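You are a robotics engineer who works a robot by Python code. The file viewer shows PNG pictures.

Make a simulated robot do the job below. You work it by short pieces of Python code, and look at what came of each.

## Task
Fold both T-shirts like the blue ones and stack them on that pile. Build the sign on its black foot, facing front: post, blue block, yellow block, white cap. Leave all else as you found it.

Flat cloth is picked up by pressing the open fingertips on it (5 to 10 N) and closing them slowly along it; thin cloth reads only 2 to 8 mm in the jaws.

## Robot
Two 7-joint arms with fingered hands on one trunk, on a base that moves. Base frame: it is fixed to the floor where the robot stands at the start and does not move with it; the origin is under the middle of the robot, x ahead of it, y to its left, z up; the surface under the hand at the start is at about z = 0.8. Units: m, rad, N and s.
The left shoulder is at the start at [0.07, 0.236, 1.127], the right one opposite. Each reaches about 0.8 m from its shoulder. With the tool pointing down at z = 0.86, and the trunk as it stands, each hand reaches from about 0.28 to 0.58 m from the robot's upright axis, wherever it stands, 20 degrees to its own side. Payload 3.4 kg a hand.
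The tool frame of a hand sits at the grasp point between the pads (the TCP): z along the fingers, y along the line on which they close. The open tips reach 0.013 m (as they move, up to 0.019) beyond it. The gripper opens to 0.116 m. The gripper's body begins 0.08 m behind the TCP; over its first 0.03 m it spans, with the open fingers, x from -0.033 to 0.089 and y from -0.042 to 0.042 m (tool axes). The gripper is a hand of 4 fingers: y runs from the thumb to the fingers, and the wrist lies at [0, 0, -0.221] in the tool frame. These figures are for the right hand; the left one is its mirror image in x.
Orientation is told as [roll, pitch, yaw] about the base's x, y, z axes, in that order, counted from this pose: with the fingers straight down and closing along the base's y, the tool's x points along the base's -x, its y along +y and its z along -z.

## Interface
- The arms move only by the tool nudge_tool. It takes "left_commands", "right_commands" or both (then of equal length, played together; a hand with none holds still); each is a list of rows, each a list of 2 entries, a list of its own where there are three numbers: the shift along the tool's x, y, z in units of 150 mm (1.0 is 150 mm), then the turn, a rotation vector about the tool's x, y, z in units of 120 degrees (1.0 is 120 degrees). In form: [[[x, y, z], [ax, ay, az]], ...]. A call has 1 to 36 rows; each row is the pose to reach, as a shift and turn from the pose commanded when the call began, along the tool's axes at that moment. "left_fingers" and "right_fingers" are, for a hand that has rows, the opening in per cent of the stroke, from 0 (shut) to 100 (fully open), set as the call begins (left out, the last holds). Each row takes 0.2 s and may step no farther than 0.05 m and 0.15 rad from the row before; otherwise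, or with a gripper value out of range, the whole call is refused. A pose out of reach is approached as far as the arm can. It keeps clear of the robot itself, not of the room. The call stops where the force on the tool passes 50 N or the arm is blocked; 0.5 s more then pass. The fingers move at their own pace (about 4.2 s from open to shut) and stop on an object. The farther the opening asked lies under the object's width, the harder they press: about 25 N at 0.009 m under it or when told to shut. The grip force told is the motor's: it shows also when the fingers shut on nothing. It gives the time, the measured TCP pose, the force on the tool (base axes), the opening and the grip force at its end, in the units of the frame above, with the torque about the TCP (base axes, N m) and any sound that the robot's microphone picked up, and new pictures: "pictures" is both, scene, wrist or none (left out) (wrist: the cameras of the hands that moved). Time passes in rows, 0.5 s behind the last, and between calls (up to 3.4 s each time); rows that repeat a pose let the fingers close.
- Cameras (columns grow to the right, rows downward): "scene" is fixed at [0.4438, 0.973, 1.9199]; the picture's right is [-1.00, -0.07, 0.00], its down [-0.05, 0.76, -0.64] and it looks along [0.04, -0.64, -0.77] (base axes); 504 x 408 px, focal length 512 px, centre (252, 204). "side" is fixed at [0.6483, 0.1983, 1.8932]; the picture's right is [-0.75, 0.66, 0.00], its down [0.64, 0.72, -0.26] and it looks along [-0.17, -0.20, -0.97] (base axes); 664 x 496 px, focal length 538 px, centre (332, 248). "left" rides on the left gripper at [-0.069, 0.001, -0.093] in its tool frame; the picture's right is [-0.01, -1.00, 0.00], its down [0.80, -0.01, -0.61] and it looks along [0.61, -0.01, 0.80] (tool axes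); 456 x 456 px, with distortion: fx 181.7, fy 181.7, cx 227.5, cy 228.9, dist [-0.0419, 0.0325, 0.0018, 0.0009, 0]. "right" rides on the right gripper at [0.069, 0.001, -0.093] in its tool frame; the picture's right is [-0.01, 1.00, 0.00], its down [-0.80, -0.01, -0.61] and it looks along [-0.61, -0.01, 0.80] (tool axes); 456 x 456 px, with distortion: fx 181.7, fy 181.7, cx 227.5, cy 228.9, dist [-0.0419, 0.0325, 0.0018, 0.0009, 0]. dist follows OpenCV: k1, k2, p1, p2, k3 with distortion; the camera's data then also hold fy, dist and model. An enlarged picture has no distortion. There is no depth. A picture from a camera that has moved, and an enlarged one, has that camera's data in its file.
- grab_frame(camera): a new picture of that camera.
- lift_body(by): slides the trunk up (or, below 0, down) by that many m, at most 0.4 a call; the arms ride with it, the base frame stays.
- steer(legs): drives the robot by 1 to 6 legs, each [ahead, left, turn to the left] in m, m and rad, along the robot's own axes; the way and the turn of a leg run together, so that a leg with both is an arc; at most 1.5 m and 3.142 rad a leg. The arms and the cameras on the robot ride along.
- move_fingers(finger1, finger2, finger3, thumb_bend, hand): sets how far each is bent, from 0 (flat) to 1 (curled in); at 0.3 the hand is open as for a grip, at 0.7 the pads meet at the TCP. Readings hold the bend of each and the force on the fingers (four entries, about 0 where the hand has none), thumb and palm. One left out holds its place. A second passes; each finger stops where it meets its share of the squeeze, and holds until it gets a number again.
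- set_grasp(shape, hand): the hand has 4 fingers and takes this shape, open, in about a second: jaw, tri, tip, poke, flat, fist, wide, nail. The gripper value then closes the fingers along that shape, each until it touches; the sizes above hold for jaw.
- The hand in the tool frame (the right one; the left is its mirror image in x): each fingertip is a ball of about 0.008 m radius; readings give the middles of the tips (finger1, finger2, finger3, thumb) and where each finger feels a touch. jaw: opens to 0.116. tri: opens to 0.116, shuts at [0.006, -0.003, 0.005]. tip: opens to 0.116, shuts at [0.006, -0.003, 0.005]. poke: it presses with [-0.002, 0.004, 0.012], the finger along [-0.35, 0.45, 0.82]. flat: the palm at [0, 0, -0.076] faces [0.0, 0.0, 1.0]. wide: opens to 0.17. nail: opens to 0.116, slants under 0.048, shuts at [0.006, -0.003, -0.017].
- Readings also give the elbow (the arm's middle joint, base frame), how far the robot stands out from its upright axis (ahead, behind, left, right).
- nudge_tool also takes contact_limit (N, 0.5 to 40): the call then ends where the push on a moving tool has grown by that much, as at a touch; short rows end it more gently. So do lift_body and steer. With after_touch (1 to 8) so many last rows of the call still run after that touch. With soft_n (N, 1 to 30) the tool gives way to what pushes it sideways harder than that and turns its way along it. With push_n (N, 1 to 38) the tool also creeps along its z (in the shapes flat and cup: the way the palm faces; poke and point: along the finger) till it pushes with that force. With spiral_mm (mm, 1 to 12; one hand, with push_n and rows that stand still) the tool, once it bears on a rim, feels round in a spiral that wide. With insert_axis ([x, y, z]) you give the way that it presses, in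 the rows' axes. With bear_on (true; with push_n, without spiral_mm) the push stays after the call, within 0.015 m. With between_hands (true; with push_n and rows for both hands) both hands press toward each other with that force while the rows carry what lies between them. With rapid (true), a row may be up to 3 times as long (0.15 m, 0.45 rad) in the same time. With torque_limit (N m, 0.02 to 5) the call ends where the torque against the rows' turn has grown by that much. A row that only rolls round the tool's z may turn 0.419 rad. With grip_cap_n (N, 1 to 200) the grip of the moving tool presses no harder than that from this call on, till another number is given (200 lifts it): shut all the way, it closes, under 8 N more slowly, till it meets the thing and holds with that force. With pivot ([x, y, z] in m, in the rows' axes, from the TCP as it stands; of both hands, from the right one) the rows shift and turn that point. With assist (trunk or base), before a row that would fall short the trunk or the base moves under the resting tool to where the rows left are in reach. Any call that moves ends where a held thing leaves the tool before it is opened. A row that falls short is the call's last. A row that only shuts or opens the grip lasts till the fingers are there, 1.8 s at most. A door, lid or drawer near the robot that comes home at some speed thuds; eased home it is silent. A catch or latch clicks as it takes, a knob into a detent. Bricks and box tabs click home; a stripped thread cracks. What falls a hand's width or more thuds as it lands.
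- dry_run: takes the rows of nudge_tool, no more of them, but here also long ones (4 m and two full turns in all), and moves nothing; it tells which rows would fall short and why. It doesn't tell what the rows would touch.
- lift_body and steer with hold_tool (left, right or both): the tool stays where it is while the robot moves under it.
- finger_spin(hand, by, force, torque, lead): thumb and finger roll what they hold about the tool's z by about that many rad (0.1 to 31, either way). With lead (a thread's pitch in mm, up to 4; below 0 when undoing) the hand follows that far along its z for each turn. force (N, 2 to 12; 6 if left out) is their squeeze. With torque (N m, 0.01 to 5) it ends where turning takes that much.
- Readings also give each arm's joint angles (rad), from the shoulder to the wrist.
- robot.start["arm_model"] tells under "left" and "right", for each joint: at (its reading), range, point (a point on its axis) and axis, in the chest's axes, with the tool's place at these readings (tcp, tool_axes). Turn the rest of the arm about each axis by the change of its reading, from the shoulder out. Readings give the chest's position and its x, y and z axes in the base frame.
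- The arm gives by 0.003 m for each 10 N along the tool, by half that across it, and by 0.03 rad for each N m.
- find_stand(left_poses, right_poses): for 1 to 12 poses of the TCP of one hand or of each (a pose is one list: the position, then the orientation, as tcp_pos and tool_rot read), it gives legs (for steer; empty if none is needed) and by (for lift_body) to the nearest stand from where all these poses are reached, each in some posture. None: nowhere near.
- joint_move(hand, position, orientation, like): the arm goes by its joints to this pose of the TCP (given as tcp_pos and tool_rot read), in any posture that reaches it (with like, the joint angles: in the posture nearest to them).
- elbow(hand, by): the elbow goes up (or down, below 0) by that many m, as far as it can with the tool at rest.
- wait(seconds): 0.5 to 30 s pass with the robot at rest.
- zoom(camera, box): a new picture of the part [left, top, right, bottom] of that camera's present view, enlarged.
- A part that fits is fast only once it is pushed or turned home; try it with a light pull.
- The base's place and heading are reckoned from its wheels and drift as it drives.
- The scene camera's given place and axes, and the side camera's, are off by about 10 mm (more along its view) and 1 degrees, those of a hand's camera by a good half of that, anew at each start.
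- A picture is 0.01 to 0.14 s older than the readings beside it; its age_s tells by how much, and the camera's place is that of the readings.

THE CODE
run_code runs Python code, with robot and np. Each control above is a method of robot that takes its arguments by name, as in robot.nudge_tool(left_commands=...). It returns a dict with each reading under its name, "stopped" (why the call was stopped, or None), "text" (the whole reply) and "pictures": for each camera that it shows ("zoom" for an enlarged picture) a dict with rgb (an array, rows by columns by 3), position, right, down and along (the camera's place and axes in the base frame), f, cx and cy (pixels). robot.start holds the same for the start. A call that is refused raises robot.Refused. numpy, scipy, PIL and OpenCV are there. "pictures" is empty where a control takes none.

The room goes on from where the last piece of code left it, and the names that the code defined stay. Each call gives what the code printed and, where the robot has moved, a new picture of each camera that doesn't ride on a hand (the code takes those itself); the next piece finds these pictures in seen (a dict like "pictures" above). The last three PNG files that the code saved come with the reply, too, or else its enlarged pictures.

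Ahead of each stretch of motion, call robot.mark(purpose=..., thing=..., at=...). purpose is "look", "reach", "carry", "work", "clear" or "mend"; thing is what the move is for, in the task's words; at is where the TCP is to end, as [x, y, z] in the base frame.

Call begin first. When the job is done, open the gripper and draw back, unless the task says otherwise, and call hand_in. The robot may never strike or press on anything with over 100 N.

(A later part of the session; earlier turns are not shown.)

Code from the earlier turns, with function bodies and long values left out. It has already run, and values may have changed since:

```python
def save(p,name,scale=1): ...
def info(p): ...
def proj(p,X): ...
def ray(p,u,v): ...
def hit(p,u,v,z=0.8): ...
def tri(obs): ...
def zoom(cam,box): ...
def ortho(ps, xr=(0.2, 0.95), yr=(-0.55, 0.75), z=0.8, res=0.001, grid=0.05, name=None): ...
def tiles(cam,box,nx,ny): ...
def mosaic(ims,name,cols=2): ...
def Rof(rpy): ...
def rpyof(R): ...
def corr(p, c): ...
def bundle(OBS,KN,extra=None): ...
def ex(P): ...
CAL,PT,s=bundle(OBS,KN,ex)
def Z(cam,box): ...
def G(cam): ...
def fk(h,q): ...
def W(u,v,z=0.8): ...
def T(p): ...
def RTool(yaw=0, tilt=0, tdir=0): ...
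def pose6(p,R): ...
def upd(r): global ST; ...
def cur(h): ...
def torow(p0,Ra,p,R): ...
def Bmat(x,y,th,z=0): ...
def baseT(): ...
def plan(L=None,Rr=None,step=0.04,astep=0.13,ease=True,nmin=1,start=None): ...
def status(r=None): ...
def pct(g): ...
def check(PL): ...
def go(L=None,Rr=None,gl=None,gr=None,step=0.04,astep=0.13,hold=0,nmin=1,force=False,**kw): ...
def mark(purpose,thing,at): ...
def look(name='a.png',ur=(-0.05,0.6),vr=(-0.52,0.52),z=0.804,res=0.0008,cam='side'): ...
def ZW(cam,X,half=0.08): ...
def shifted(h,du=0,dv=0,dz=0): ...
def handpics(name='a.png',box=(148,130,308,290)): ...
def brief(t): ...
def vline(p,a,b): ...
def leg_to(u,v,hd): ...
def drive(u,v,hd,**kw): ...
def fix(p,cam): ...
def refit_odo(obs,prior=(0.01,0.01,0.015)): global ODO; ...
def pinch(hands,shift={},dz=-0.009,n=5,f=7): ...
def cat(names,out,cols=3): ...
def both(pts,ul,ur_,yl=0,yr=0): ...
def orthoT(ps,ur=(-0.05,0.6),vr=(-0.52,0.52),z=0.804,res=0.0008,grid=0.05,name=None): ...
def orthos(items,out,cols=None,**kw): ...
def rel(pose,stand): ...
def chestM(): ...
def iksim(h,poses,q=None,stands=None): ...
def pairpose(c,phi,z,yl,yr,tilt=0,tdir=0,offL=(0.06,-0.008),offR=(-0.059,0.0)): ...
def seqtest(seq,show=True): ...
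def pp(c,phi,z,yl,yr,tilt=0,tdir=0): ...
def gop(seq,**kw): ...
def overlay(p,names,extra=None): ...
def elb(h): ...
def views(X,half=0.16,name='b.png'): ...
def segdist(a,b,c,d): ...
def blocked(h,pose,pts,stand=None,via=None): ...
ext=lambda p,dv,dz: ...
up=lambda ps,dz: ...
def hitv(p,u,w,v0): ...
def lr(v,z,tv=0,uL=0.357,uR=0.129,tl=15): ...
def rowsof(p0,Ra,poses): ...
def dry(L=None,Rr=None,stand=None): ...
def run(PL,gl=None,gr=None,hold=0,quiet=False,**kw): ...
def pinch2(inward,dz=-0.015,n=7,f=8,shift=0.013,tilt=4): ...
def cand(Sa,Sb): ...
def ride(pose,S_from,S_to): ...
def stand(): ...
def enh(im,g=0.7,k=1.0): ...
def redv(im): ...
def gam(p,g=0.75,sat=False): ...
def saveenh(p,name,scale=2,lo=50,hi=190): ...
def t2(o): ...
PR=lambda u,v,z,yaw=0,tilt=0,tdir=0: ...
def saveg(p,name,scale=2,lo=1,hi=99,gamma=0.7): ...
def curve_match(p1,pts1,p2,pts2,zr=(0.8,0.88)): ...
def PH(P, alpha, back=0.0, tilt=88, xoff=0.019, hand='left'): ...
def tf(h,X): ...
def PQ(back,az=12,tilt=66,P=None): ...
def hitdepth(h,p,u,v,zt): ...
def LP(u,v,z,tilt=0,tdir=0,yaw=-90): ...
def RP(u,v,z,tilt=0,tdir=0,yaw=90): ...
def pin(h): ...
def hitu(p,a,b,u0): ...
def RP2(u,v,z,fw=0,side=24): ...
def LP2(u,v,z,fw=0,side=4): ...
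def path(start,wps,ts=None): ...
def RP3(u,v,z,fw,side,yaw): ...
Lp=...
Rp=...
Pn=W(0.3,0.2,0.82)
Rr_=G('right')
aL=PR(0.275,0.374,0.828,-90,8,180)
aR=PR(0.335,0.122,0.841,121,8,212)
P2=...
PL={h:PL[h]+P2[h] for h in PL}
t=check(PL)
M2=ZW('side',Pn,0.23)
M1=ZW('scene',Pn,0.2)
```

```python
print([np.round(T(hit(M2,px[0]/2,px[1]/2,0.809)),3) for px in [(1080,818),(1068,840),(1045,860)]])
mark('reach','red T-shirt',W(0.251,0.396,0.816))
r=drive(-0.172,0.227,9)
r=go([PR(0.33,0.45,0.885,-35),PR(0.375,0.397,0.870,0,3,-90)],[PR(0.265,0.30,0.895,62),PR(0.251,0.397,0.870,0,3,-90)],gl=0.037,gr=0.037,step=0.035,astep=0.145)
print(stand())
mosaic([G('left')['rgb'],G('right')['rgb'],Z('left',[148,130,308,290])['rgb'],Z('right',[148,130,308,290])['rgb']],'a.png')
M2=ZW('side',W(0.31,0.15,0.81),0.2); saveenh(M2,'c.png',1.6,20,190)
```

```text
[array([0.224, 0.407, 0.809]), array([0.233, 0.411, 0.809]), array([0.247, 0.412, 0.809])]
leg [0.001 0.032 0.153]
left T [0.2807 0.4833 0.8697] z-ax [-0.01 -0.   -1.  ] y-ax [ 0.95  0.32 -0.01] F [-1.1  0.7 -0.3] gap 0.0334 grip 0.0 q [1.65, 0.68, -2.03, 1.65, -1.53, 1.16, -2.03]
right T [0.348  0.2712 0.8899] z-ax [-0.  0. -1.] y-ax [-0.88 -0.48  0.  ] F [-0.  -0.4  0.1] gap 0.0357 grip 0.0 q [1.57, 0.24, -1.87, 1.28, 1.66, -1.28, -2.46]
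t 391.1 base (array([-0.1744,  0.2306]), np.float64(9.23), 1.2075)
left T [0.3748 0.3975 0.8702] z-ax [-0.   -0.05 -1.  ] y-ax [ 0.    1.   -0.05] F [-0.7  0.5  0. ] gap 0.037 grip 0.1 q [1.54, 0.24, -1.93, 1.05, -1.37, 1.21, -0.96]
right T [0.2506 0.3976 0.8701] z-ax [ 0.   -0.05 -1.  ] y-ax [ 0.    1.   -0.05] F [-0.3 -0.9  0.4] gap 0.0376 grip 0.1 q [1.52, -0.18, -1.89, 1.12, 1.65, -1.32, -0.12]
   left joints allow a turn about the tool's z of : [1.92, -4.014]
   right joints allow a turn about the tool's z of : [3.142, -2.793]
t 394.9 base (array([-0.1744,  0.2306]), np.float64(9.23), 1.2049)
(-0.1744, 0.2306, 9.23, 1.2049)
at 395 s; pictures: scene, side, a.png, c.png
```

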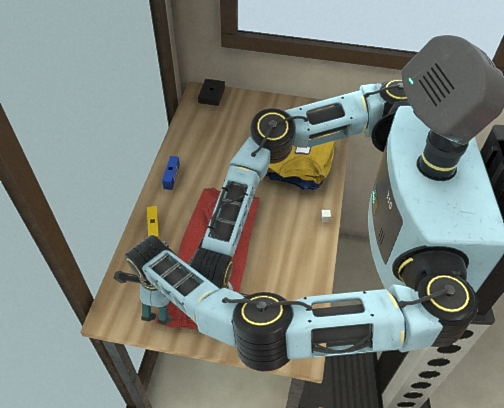

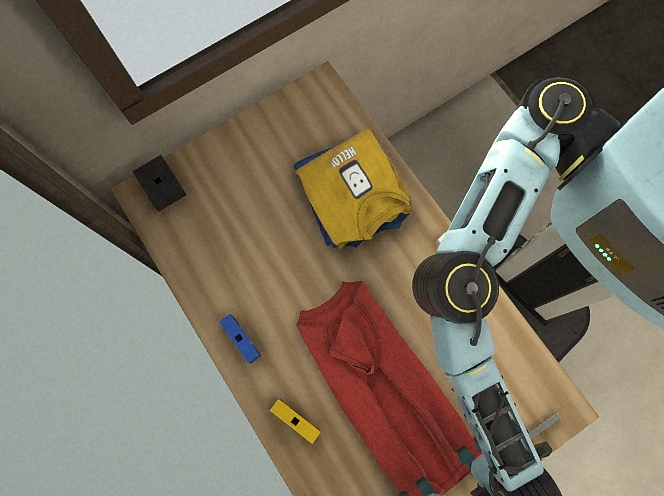

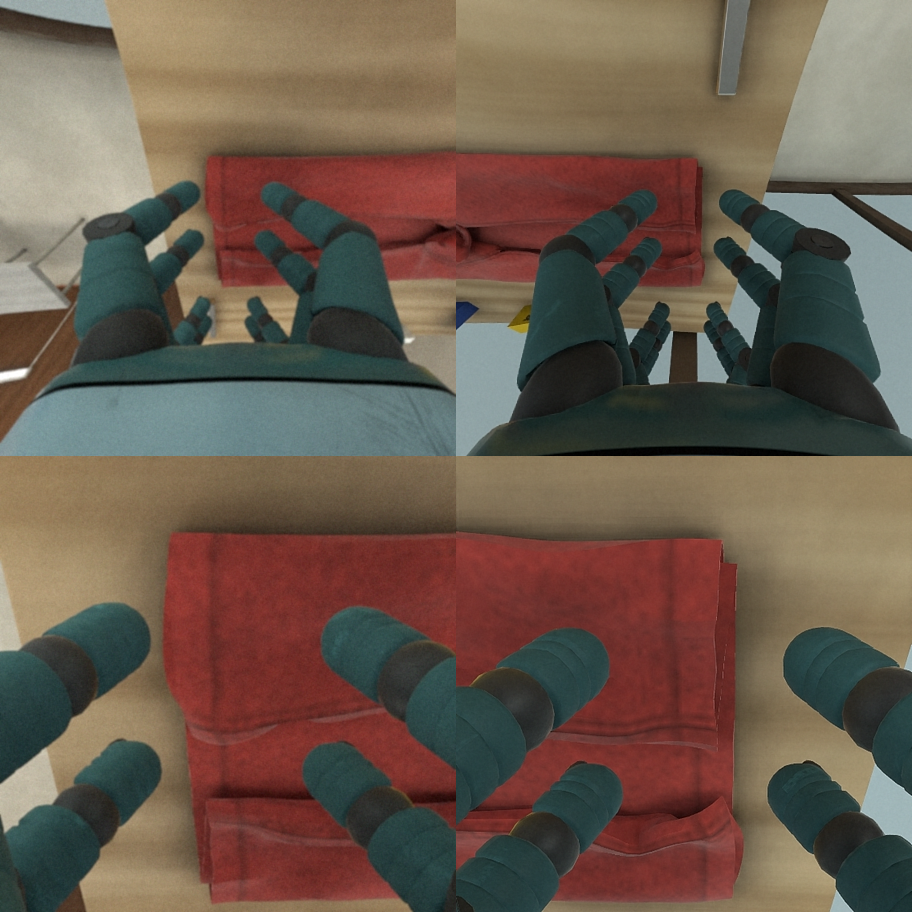

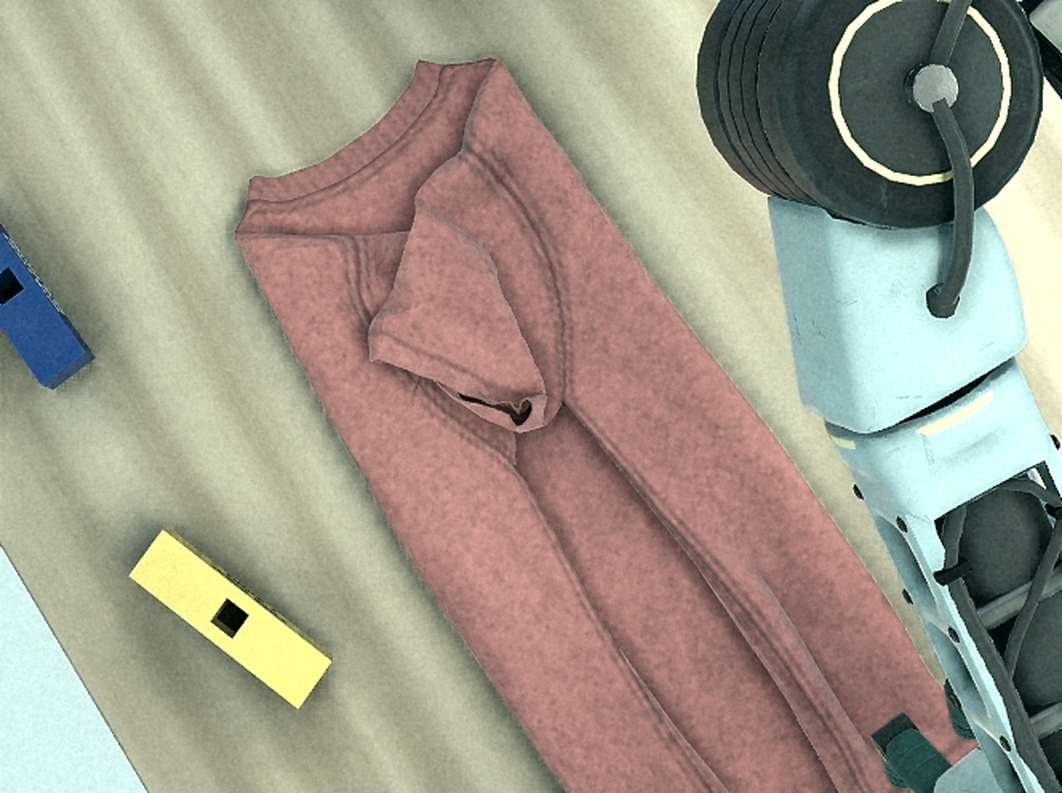

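```python
zl=Z('left',[148,130,308,290]); zr=Z('right',[148,130,308,290])
print('L',[np.round(T(hit(zl,u,v-456,0.809)),3) for u,v in [(172,533),(164,620),(170,690),(190,735),(200,880)]])
print('R',[np.round(T(hit(zr,u-456,v-456,0.809)),3) for u,v in [(722,540),(716,745),(736,565),(733,760),(742,850)]])
print([np.round(T(hit(M2,px[0]/1.6,px[1]/1.6,0.808)),3) for px in [(250,178),(419,60),(236,234),(495,59),(420,580),(800,470)]])
```

```text
L [array([0.402, 0.412, 0.809]), array([0.375, 0.416, 0.809]), array([0.348, 0.415, 0.809]), array([0.328, 0.409, 0.809]), array([0.239, 0.406, 0.809])]
R [array([0.224, 0.404, 0.809]), array([0.299, 0.405, 0.809]), array([0.231, 0.408, 0.809]), array([0.306, 0.411, 0.809]), array([0.357, 0.418, 0.809])]
[array([ 0.366, -0.018,  0.808]), array([ 0.261, -0.021,  0.808]), array([0.387, 0.002, 0.808]), array([0.228, 0.001, 0.808]), array([0.404, 0.191, 0.808]), array([0.221, 0.251, 0.808])]
at 395 s; pictures: 987_zoom.png, 988_zoom.png
```

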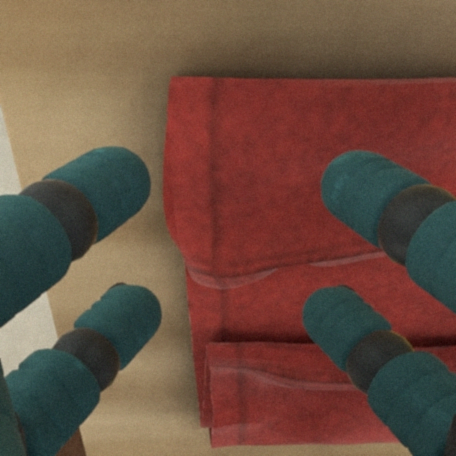

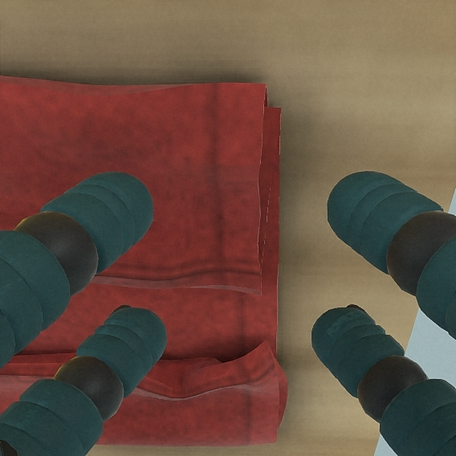

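```python
upd(robot.lift_body(by=-0.03))
r=go([PR(0.375,0.396,0.831,0,3,-90)],[PR(0.251,0.391,0.831,0,3,-90)],step=0.012,quiet=True)
mark('work','red T-shirt',W(0.251,0.04,0.835))
r=pinch2({'left':(0,-1.),'right':(0,-1.)},dz=-0.015)
mosaic([G('left')['rgb'],G('right')['rgb'],Z('left',[148,130,308,290])['rgb'],Z('right',[148,130,308,290])['rgb']],'a.png')
```

```text
pressed [(array([0.3754, 0.3956, 0.814 ]), 11.9), (array([0.2502, 0.3906, 0.8149]), 11.4)]
left T [0.3758 0.3826 0.8148] z-ax [ 0.01 -0.12 -0.99] y-ax [-0.    0.99 -0.12] F [-0.8  1.6  5.7] gap 0.0025 grip 25.5 q [1.48, 0.21, -1.94, 0.99, -1.33, 1.13, -1.0]
right T [0.2504 0.3774 0.8143] z-ax [-0.   -0.12 -0.99] y-ax [ 0.    0.99 -0.12] F [-0.7 -0.1  3.8] gap 0.0032 grip 25.3 q [1.47, -0.19, -1.94, 1.08, 1.63, -1.33, -0.14]
   left joints allow a turn about the tool's z of : [1.92, -4.189]
   right joints allow a turn about the tool's z of : [3.142, -2.793]
t 401.2 base (array([-0.1744,  0.2306]), np.float64(9.12), 1.1762)
at 402 s; pictures: scene, side, a.png
```

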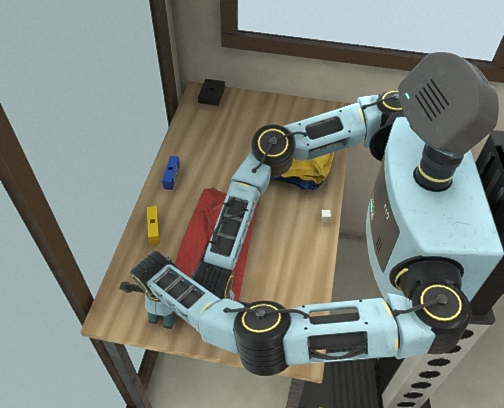

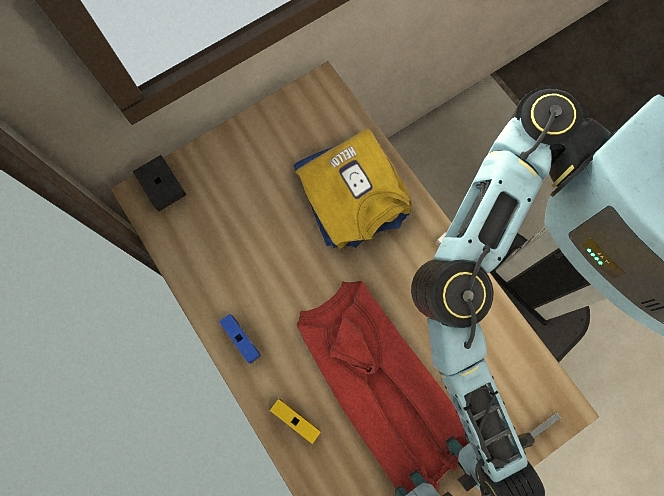

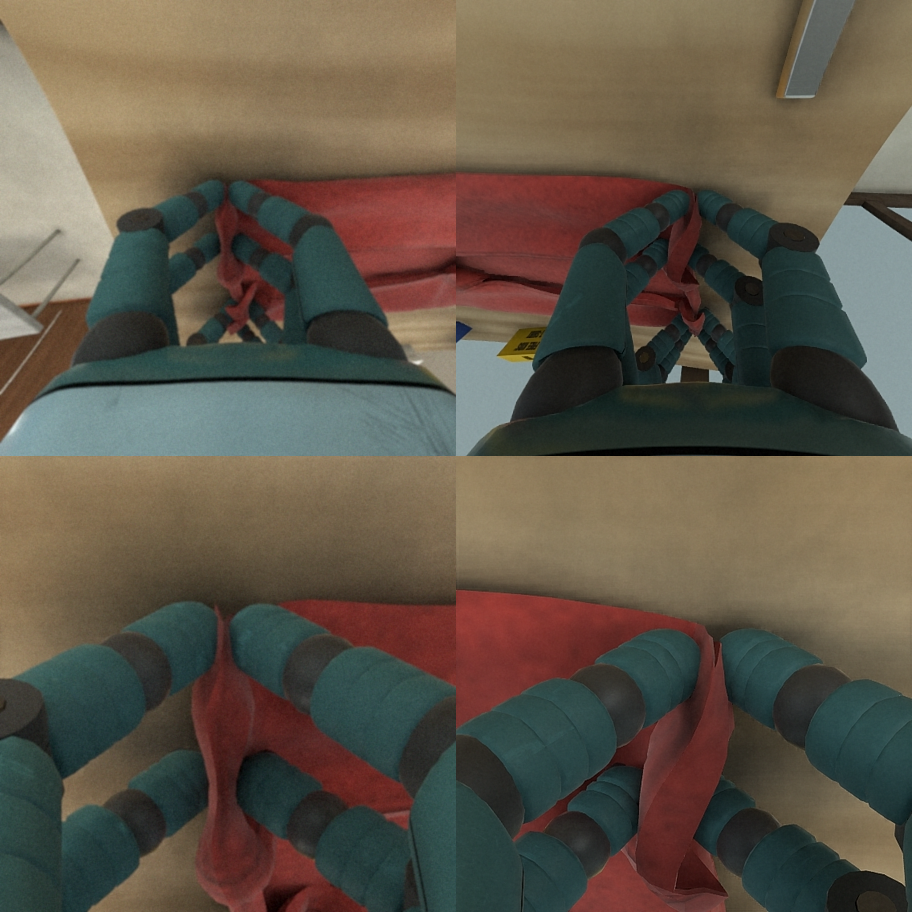

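```python
OL=(0.062,0.001); OR=(-0.062,-0.001); uc=0.313
Sa=(-0.145,0.10,-5,1.176)
mid=pp((uc,.222),0,.93,0,0,2,-90)
seqtest([(mid,Sa),(pp((uc,.03),0,.836,0,0,9,90),Sa),(pp((uc,.0),0,.83,10,-5,4,90),Sa),(pp((uc,.02),0,.815,10,-5,10,90),Sa)])
r=gop([pp((uc,.365),0,.853,0,0,6,-90),pp((uc,.305),0,.907,0,0,4,-90),mid],step=0.025,quiet=True)
r=drive(*Sa[:3],hold_tool='both')
handpics()
```

```text
every row is in reach
1 L [ 1.83  0.67 -1.99  1.62 -1.35  1.28 -0.61] [0.18 0.46 1.22] R [ 1.66 -0.28 -1.75  1.21  1.72 -1.45 -0.19] [ 0.16 -0.06  1.19]
2 L [ 1.52 -0.19 -2.02  0.79 -1.37  1.36 -0.52] [0.2  0.23 1.15] R [ 1.56  0.5  -1.93  1.86  1.5  -1.07 -0.29] [ 0.14 -0.27  1.16]
3 L [ 1.48 -0.24 -1.99  0.69 -1.35  1.31 -0.38] [0.19 0.22 1.14] R [ 1.58  0.52 -1.97  1.87  1.47 -1.12 -0.21] [ 0.14 -0.28  1.17]
4 L [ 1.44 -0.29 -2.05  0.6  -1.38  1.37 -0.41] [0.18 0.2  1.13] R [ 1.52  0.53 -1.96  1.85  1.46 -1.02 -0.24] [ 0.14 -0.28  1.15]
leg [ 0.025 -0.132 -0.248]
left T [0.3746 0.2256 0.928 ] z-ax [-0.   -0.04 -1.  ] y-ax [ 0.    1.   -0.04] F [-0.3 -0.2 -0.3] gap 0.0025 grip 24.8 q [1.82, 0.69, -1.98, 1.65, -1.37, 1.28, -0.6]
right T [0.2513 0.2232 0.9287] z-ax [-0.   -0.03 -1.  ] y-ax [ 0.    1.   -0.03] F [-0.2 -0.   0.2] gap 0.0032 grip 25.3 q [1.66, -0.29, -1.75, 1.22, 1.72, -1.44, -0.18]
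t 408.8 base (array([-0.1449,  0.0998]), np.float64(-5.26), 1.178)
at 409 s; pictures: scene, side, a.png
```

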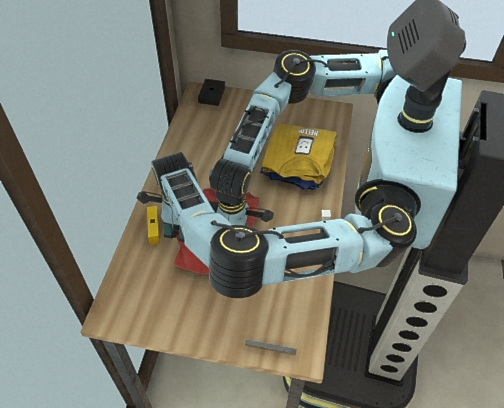

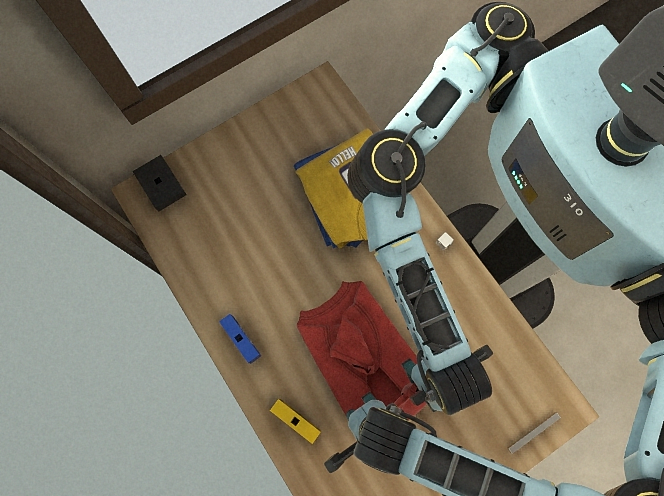

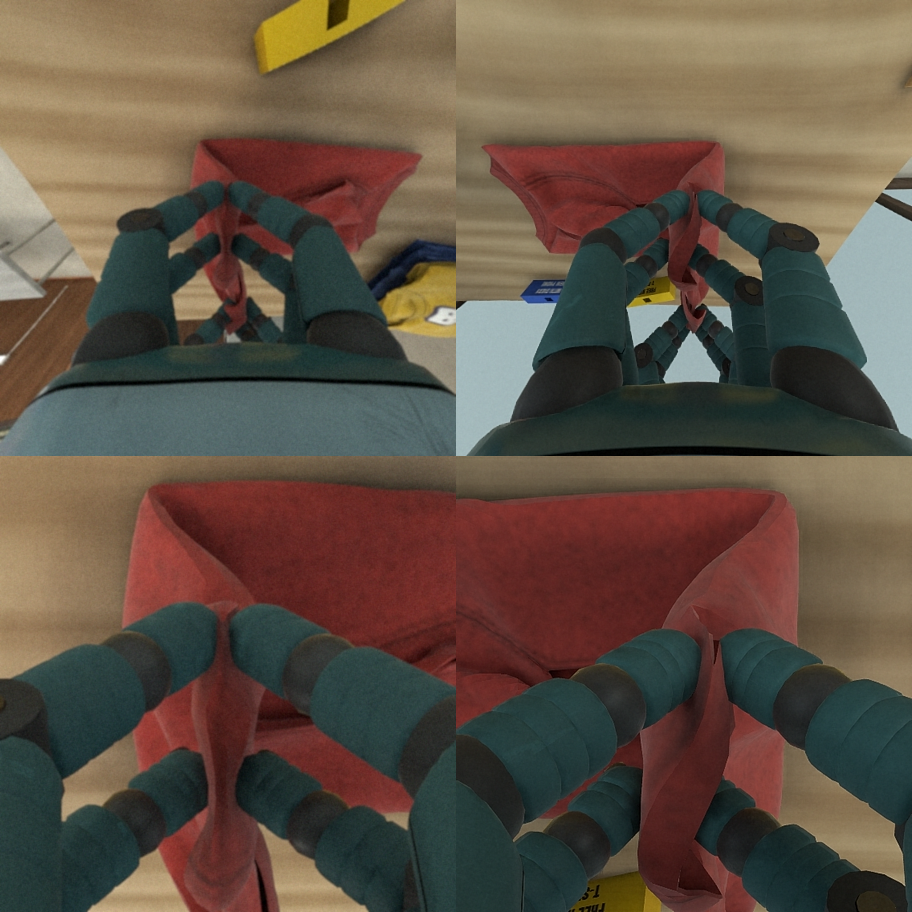

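```python
gl_=G('left'); gr_=G('right')
print('L',[np.round(T(hit(gl_,u,v,0.808)),3) for u,v in [(422,153),(205,139),(300,143)]], np.round(T(hit(gl_,259,24,0.836)),3), np.round(T(PT['y_nl']),3))
print('R',[np.round(T(hit(gr_,u-456,v,0.808)),3) for u,v in [(482,147),(716,141),(600,143)]])
c=ZW('right',PT['b_hole'],0.07); d=Z('left',[240,0,360,120])
mosaic([overlay(p,PT) for p in (c,d)],'a.png')
```

```text
L [array([ 0.389, -0.01 ,  0.808]), array([0.403, 0.246, 0.808]), array([0.4  , 0.14 , 0.808])] [0.482 0.202 0.836] [0.458 0.197 0.835]
R [array([ 0.23 , -0.008,  0.808]), array([0.223, 0.252, 0.808]), array([0.224, 0.125, 0.808])]
at 409 s; pictures: a.png
```

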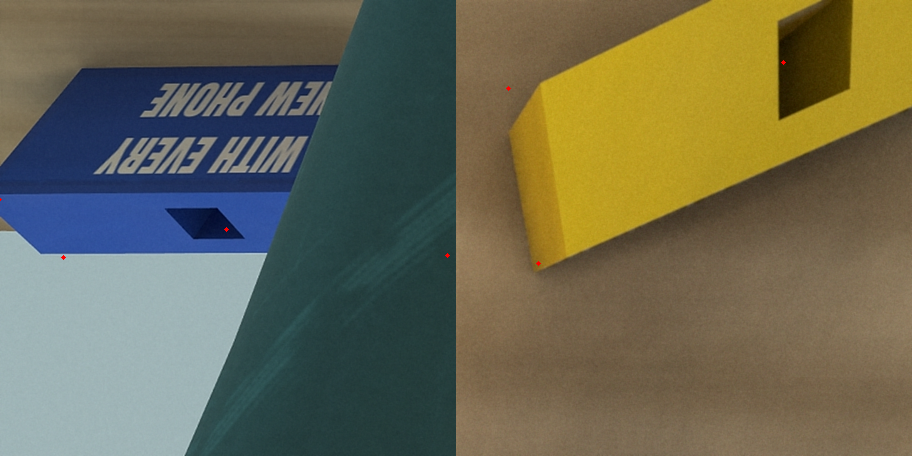

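```python
refit_odo([(c,205,223,PT['b_hole']),(c,41,253,PT['b_fr']),(d,110,258,PT['y_nl']),(d,85,83,PT['y_fl']),(d,359,55,PT['y_hole'])])
gl_=G('left'); gr_=G('right')
print('L',[np.round(T(hit(gl_,u,v,0.808)),3) for u,v in [(422,153),(205,139),(300,143)]])
print('R',[np.round(T(hit(gr_,u-456,v,0.808)),3) for u,v in [(482,147),(716,141),(600,143)]])
print(T(cur('left')[0]),T(cur('right')[0]),stand())
OL=(0.062,-0.0015); OR=(-0.062,0.0015)
r=gop([pp((uc,.13),0,.905,0,0,3,90),pp((uc,.058),0,.862,0,0,7,90),pp((uc,.034),0,.838,0,0,9,90)],step=0.022)
handpics()
M2=ZW('side',W(0.31,0.1,0.81),0.15); saveenh(M2,'c.png',1.6,20,190)
```

```text
drift [-0.0005  0.0043  0.0052] res px [-2.9  4.7 -2.   2.5 -1.3 -0.4 -1.6 -1.9 -0.9  2.5]
L [array([ 0.389, -0.005,  0.808]), array([0.402, 0.252, 0.808]), array([0.399, 0.145, 0.808])]
R [array([ 0.23 , -0.004,  0.808]), array([0.221, 0.256, 0.808]), array([0.224, 0.13 , 0.808])]
[0.37351966 0.23074621 0.928     ] [0.25022382 0.22769576 0.9287    ] (-0.1453, 0.1023, -4.97, 1.178)
left T [0.3759 0.0296 0.8382] z-ax [-0.    0.15 -0.99] y-ax [-0.    0.99  0.15] F [-1.   0.1 -0.5] gap 0.0023 grip 24.8 q [1.51, -0.2, -2.0, 0.78, -1.4, 1.37, -0.51]
right T [0.2503 0.0334 0.8381] z-ax [ 0.    0.16 -0.99] y-ax [-0.    0.99  0.16] F [0.5 0.8 0.4] gap 0.0034 grip 24.9 q [1.56, 0.5, -1.93, 1.88, 1.48, -1.07, -0.26]
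   left joints allow a turn about the tool's z of : [2.443, -3.491]
   right joints allow a turn about the tool's z of : [3.316, -2.618]
t 412.9 base (array([-0.1453,  0.1024]), np.float64(-5.03), 1.1785)
at 413 s; pictures: scene, side, a.png, c.png
```

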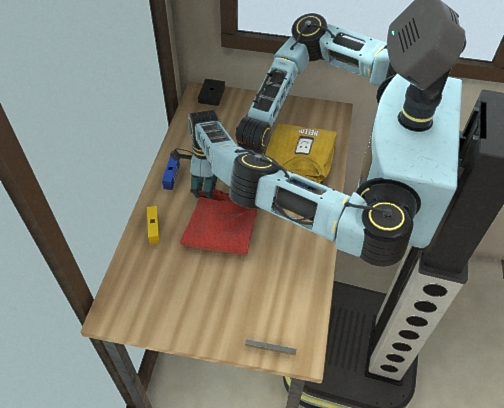

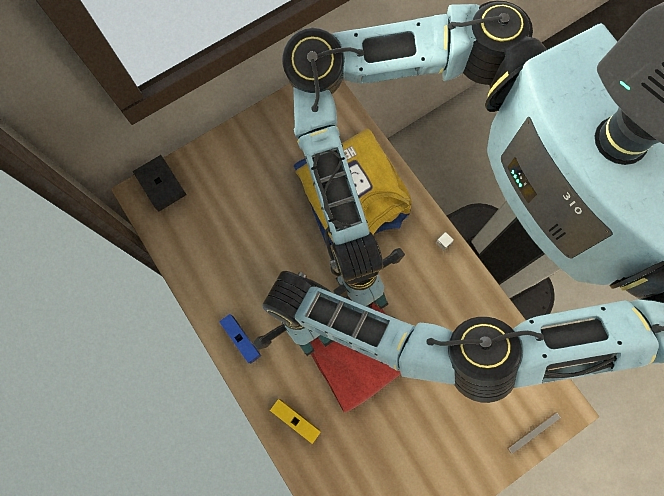

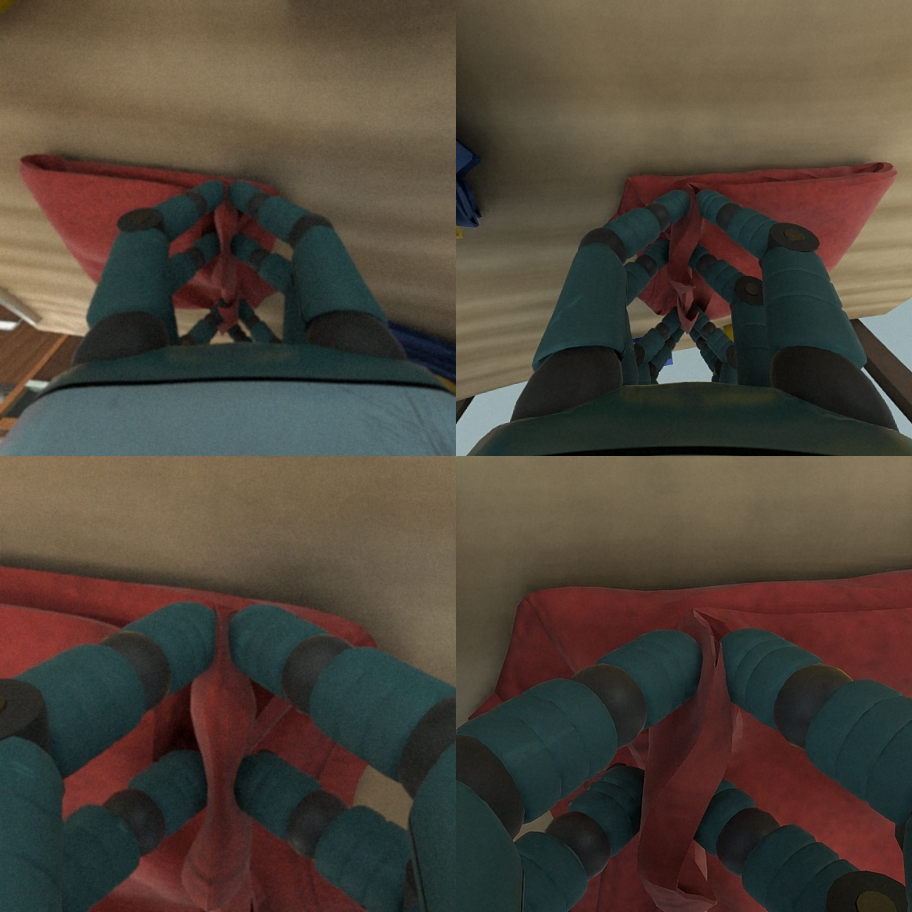

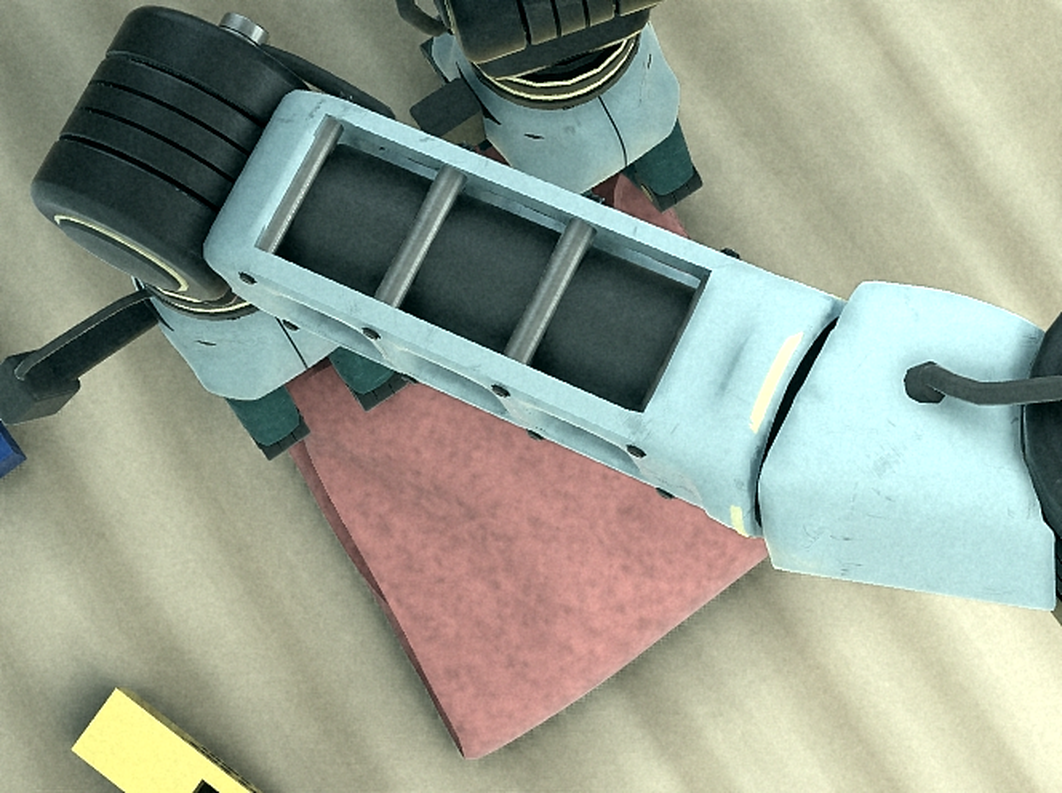

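```python
print([np.round(T(hit(M2,px[0]/1.6,px[1]/1.6,0.812)),3) for px in [(470,758),(620,670),(765,555),(300,450)]])
mark('clear','red T-shirt',W(.251,0.0,.856))
a_=pp((uc,.023),0,.837,0,0,7,90); b_=pp((uc,.003),0,.838,0,0,4,90); c_=pp((uc,.0),0,.858,0,0,4,90)
PL=plan([a_[0]],[a_[1]],step=0.003,ease=False); P2=plan([b_[0],c_[0]],[b_[1],c_[1]],step=0.01,start={'left':a_[0],'right':a_[1]})
PL={h:PL[h]+P2[h] for h in PL}; t=check(PL); print(t); assert 'every' in t
r=run(PL,gl=0.048,gr=0.048)
handpics()
orthos([Z('left',[60,100,330,370]),Z('right',[130,100,400,370]),ZW('side',W(.31,.10),0.15)],'b.png',ur=(0.18,0.44),vr=(-0.06,0.22),z=0.808,res=0.00055,grid=0.02)
```

```text
[array([0.401, 0.194, 0.812]), array([0.339, 0.199, 0.812]), array([0.272, 0.195, 0.812]), array([0.392, 0.068, 0.812])]
every row is in reach
left T [ 0.3751 -0.0015  0.8576] z-ax [ 0.    0.07 -1.  ] y-ax [0.   1.   0.07] F [-0.7 -0.2 -0.3] gap 0.0483 grip 0.0 q [1.52, -0.22, -1.94, 0.75, -1.37, 1.35, -0.53]
right T [0.2516 0.0019 0.8576] z-ax [-0.    0.08 -1.  ] y-ax [-0.    1.    0.08] F [-0.  -0.6 -0.2] gap 0.0487 grip 0.1 q [1.61, 0.56, -1.92, 1.92, 1.51, -1.18, -0.29]
   left joints allow a turn about the tool's z of : [2.443, -3.491]
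   right joints allow a turn about the tool's z of : [3.316, -2.618]
t 415.6 base (array([-0.1453,  0.1024]), np.float64(-5.03), 1.1785)
at 416 s; pictures: scene, side, a.png, b.png
```

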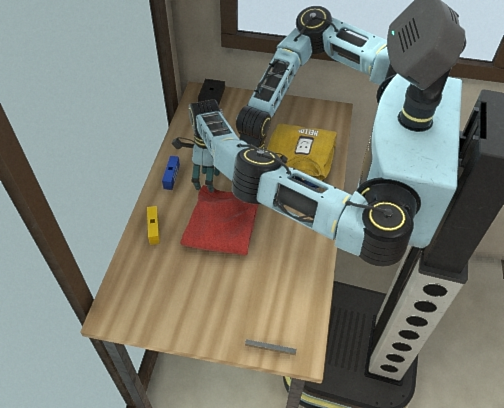

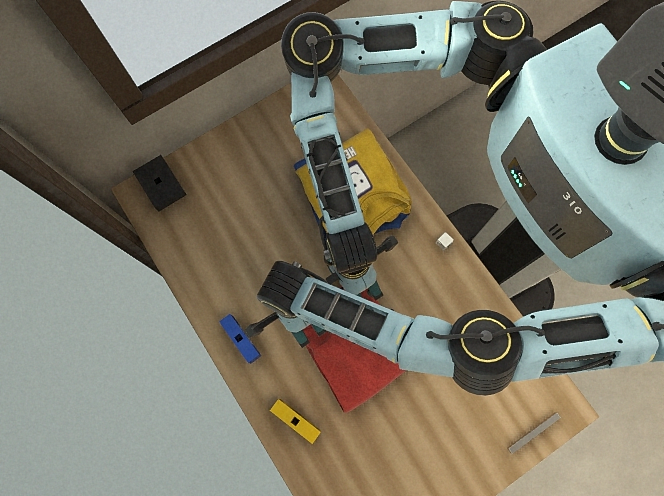

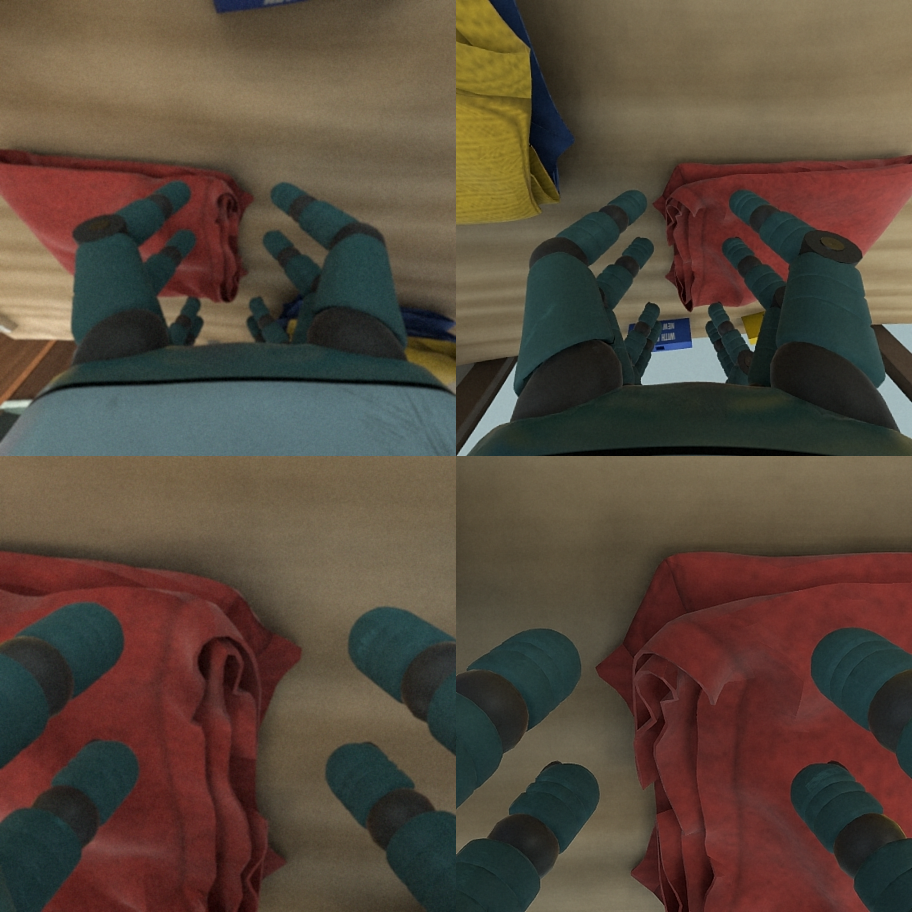

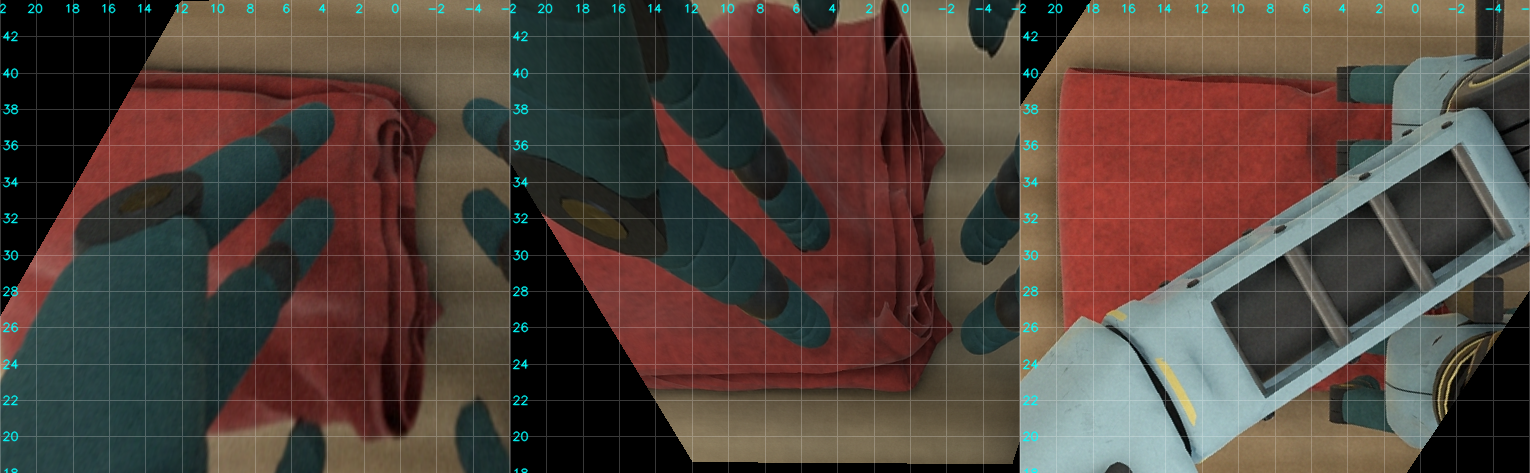

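```python
mark('reach','red T-shirt',W(.252,.002,.816))
r=go([PR(.372,.001,.836,10,3,100)],[PR(.252,.001,.836,-5,3,85)],gl=0.05,gr=0.05,step=0.012,nmin=3,quiet=True)
im=[Z('left',[138,120,318,300])['rgb'],Z('right',[138,120,318,300])['rgb']]
mark('work','red T-shirt',W(.254,.021,.816))
r=pinch2({'left':(-0.174,0.985),'right':(0.087,0.996)},dz=-0.018,n=9,shift=0.02,tilt=7)
mosaic(im+[Z('left',[138,120,318,300])['rgb'],Z('right',[138,120,318,300])['rgb']],'a.png')
```

```text
pressed [(array([0.3714, 0.0021, 0.8158]), 9.4), (array([0.2517, 0.0013, 0.8173]), 10.2)]
left T [0.3676 0.021  0.8164] z-ax [-0.04  0.17 -0.98] y-ax [-0.17  0.97  0.18] F [-1.4 -0.2  7. ] gap 0.0 grip 24.9 q [1.42, -0.3, -2.0, 0.59, -1.4, 1.4, -0.42]
right T [0.2531 0.0209 0.8158] z-ax [ 0.02  0.17 -0.99] y-ax [0.08 0.98 0.17] F [ 0.6 -1.   6.5] gap 0.0013 grip 24.9 q [1.49, 0.55, -1.94, 1.87, 1.41, -1.04, -0.21]
   left joints allow a turn about the tool's z of : [2.443, -3.316]
   right joints allow a turn about the tool's z of : [3.316, -2.793]
t 421.4 base (array([-0.1452,  0.1024]), np.float64(-4.97), 1.1786)
at 422 s; pictures: scene, side, a.png
```

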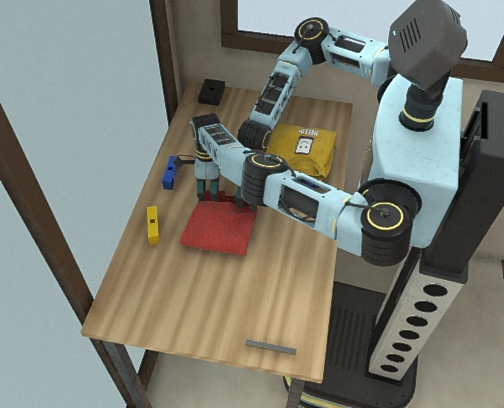

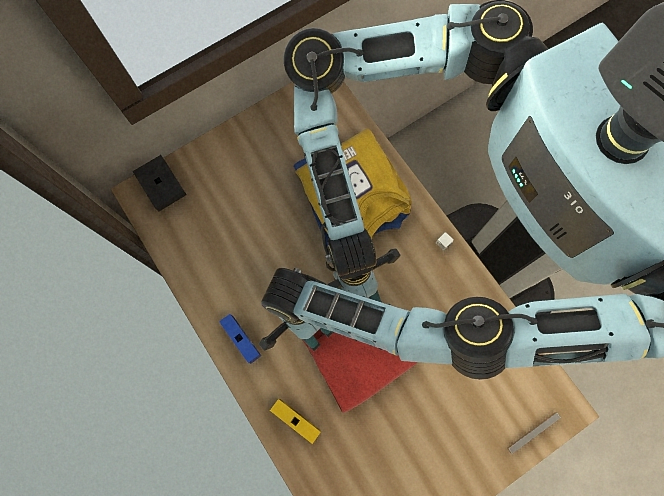

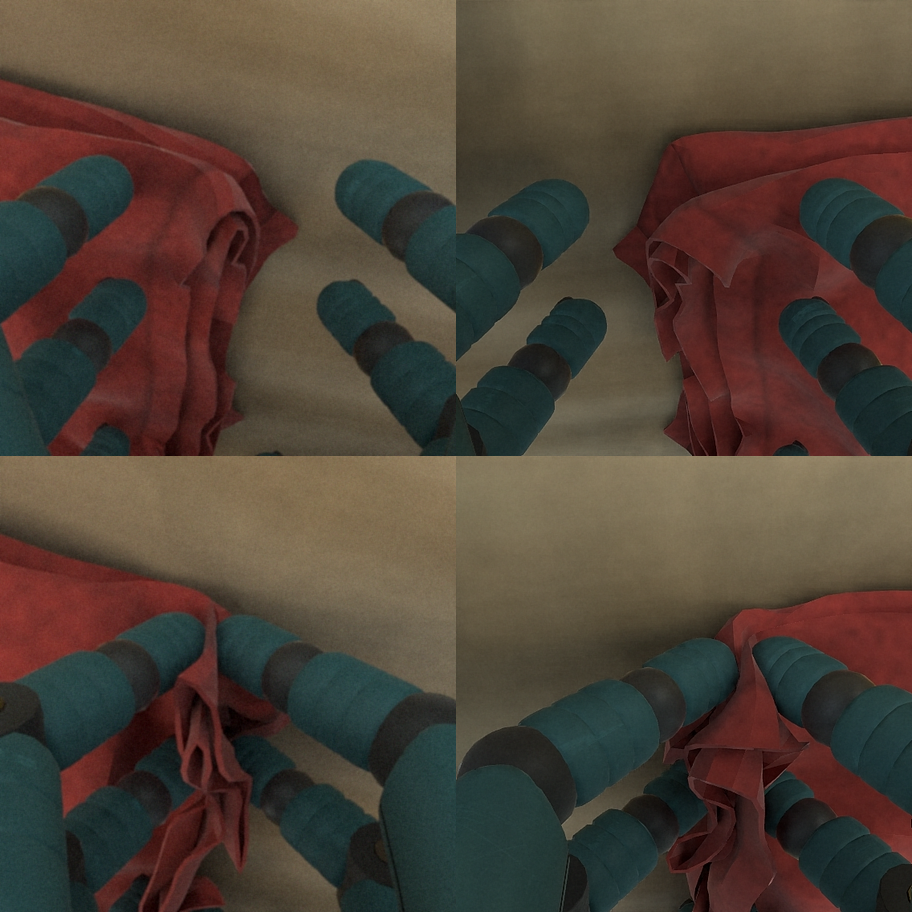

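```python
mark('carry','red T-shirt',W(.2,-.11,.88))
OL=(0.0575,0.0); OR=(-0.0575,0.0); uc=0.3105
r=gop([pp((uc,.028),0,.85,9,-5,8,90),pp((uc,.04),0,.89,7,-4,4,90)],step=0.02)
mosaic([Z('left',[150,130,320,330])['rgb'],Z('right',[140,130,310,330])['rgb'],G('left')['rgb'],G('right')['rgb']],'a.png')
mosaic([Z('left',[170,220,300,350])['rgb'],Z('right',[160,220,290,350])['rgb']],'b.png',2)
```

```text
left T [0.3685 0.0405 0.8877] z-ax [ 0.01  0.07 -1.  ] y-ax [-0.12  0.99  0.06] F [-1.4  0.2 -0.8] gap 0.0 grip 24.9 q [1.64, 0.0, -1.92, 1.11, -1.38, 1.35, -0.3]
right T [0.2538 0.0405 0.8882] z-ax [-0.    0.07 -1.  ] y-ax [0.08 0.99 0.07] F [ 0.4 -0.2 -0.4] gap 0.0015 grip 25.1 q [1.62, 0.45, -1.83, 1.87, 1.56, -1.27, -0.16]
   left joints allow a turn about the tool's z of : [2.618, -3.316]
   right joints allow a turn about the tool's z of : [3.142, -2.793]
t 423.7 base (array([-0.1453,  0.1024]), np.float64(-5.03), 1.1785)
at 426 s; pictures: scene, side, a.png, b.png
```

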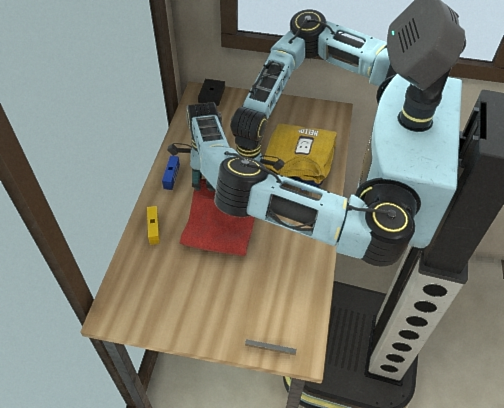

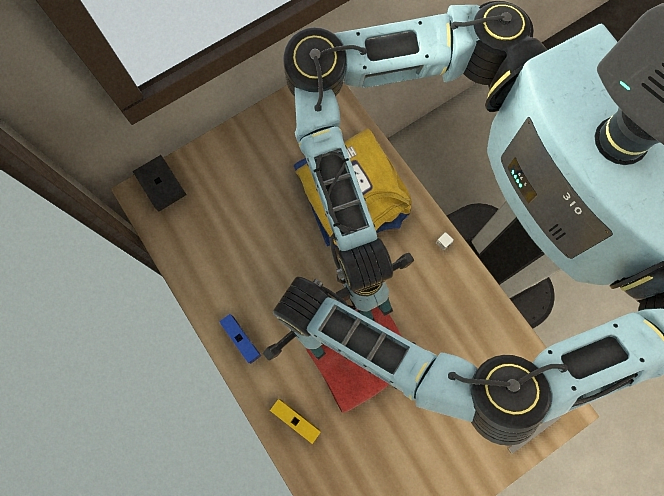

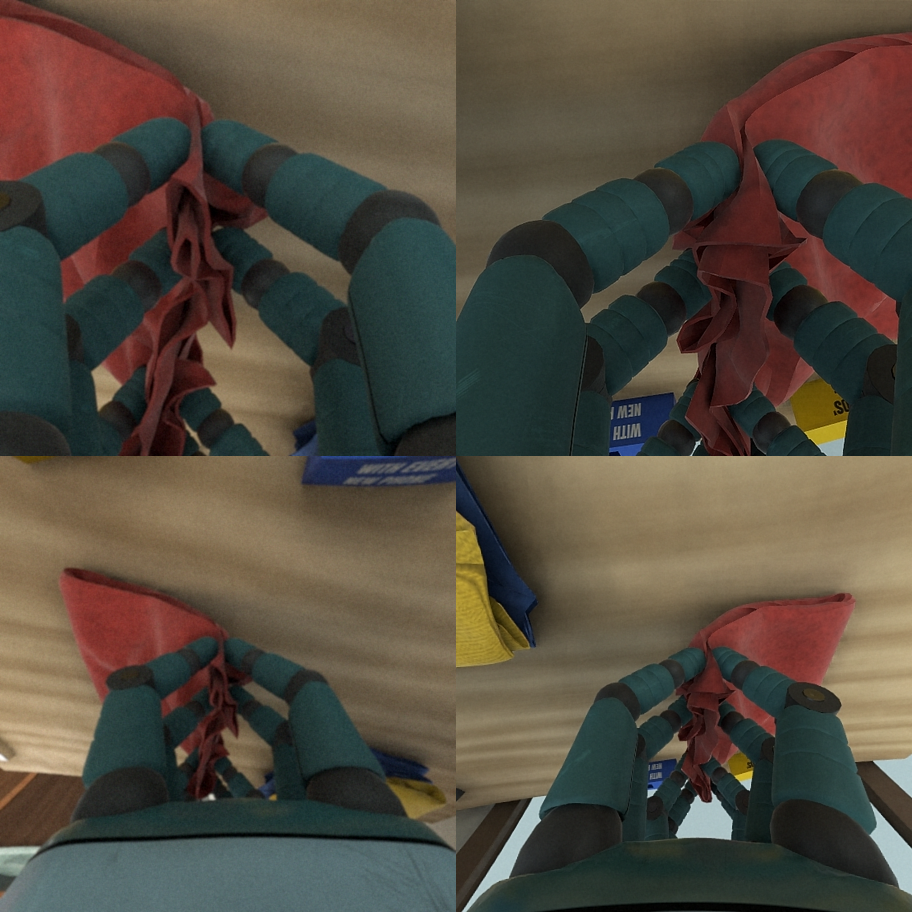

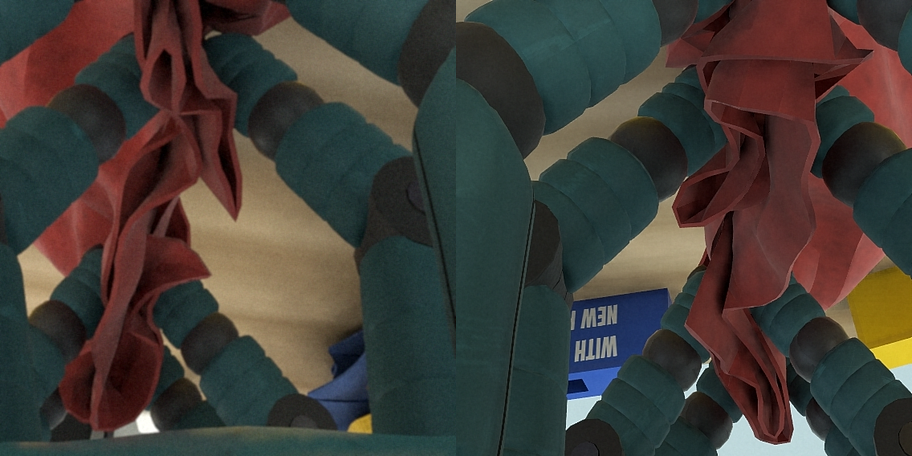

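```python
r=gop([pp((uc,.065),0,.935,5,-3,2,90)],step=0.02,quiet=True)
upd(robot.lift_body(by=0.145))
r=drive(-0.205,0.055,-12)
V=views(W(.25,-.03,.97),0.16)
print(elb('right'))
```

```text
leg [-0.052 -0.056 -0.122]
left T [ 0.2997 -0.0446  1.0796] z-ax [ 0.    0.04 -1.  ] y-ax [0.03 1.   0.04] F [-0.8 -0.  -0.5] gap 0.0 grip 25.3 q [1.74, 0.14, -1.87, 1.26, -1.34, 1.39, -0.32]
right T [ 0.186  -0.0307  1.08  ] z-ax [ 0.    0.04 -1.  ] y-ax [0.17 0.98 0.03] F [ 0.  -0.3  0. ] gap 0.0015 grip 25.1 q [1.71, 0.35, -1.77, 1.84, 1.66, -1.36, -0.14]
t 433.4 base (array([-0.2018,  0.0523]), np.float64(-11.73), 1.3228)
[ 0.06158385 -0.31278408  1.354     ]
at 435 s; pictures: scene, side, b.png
```

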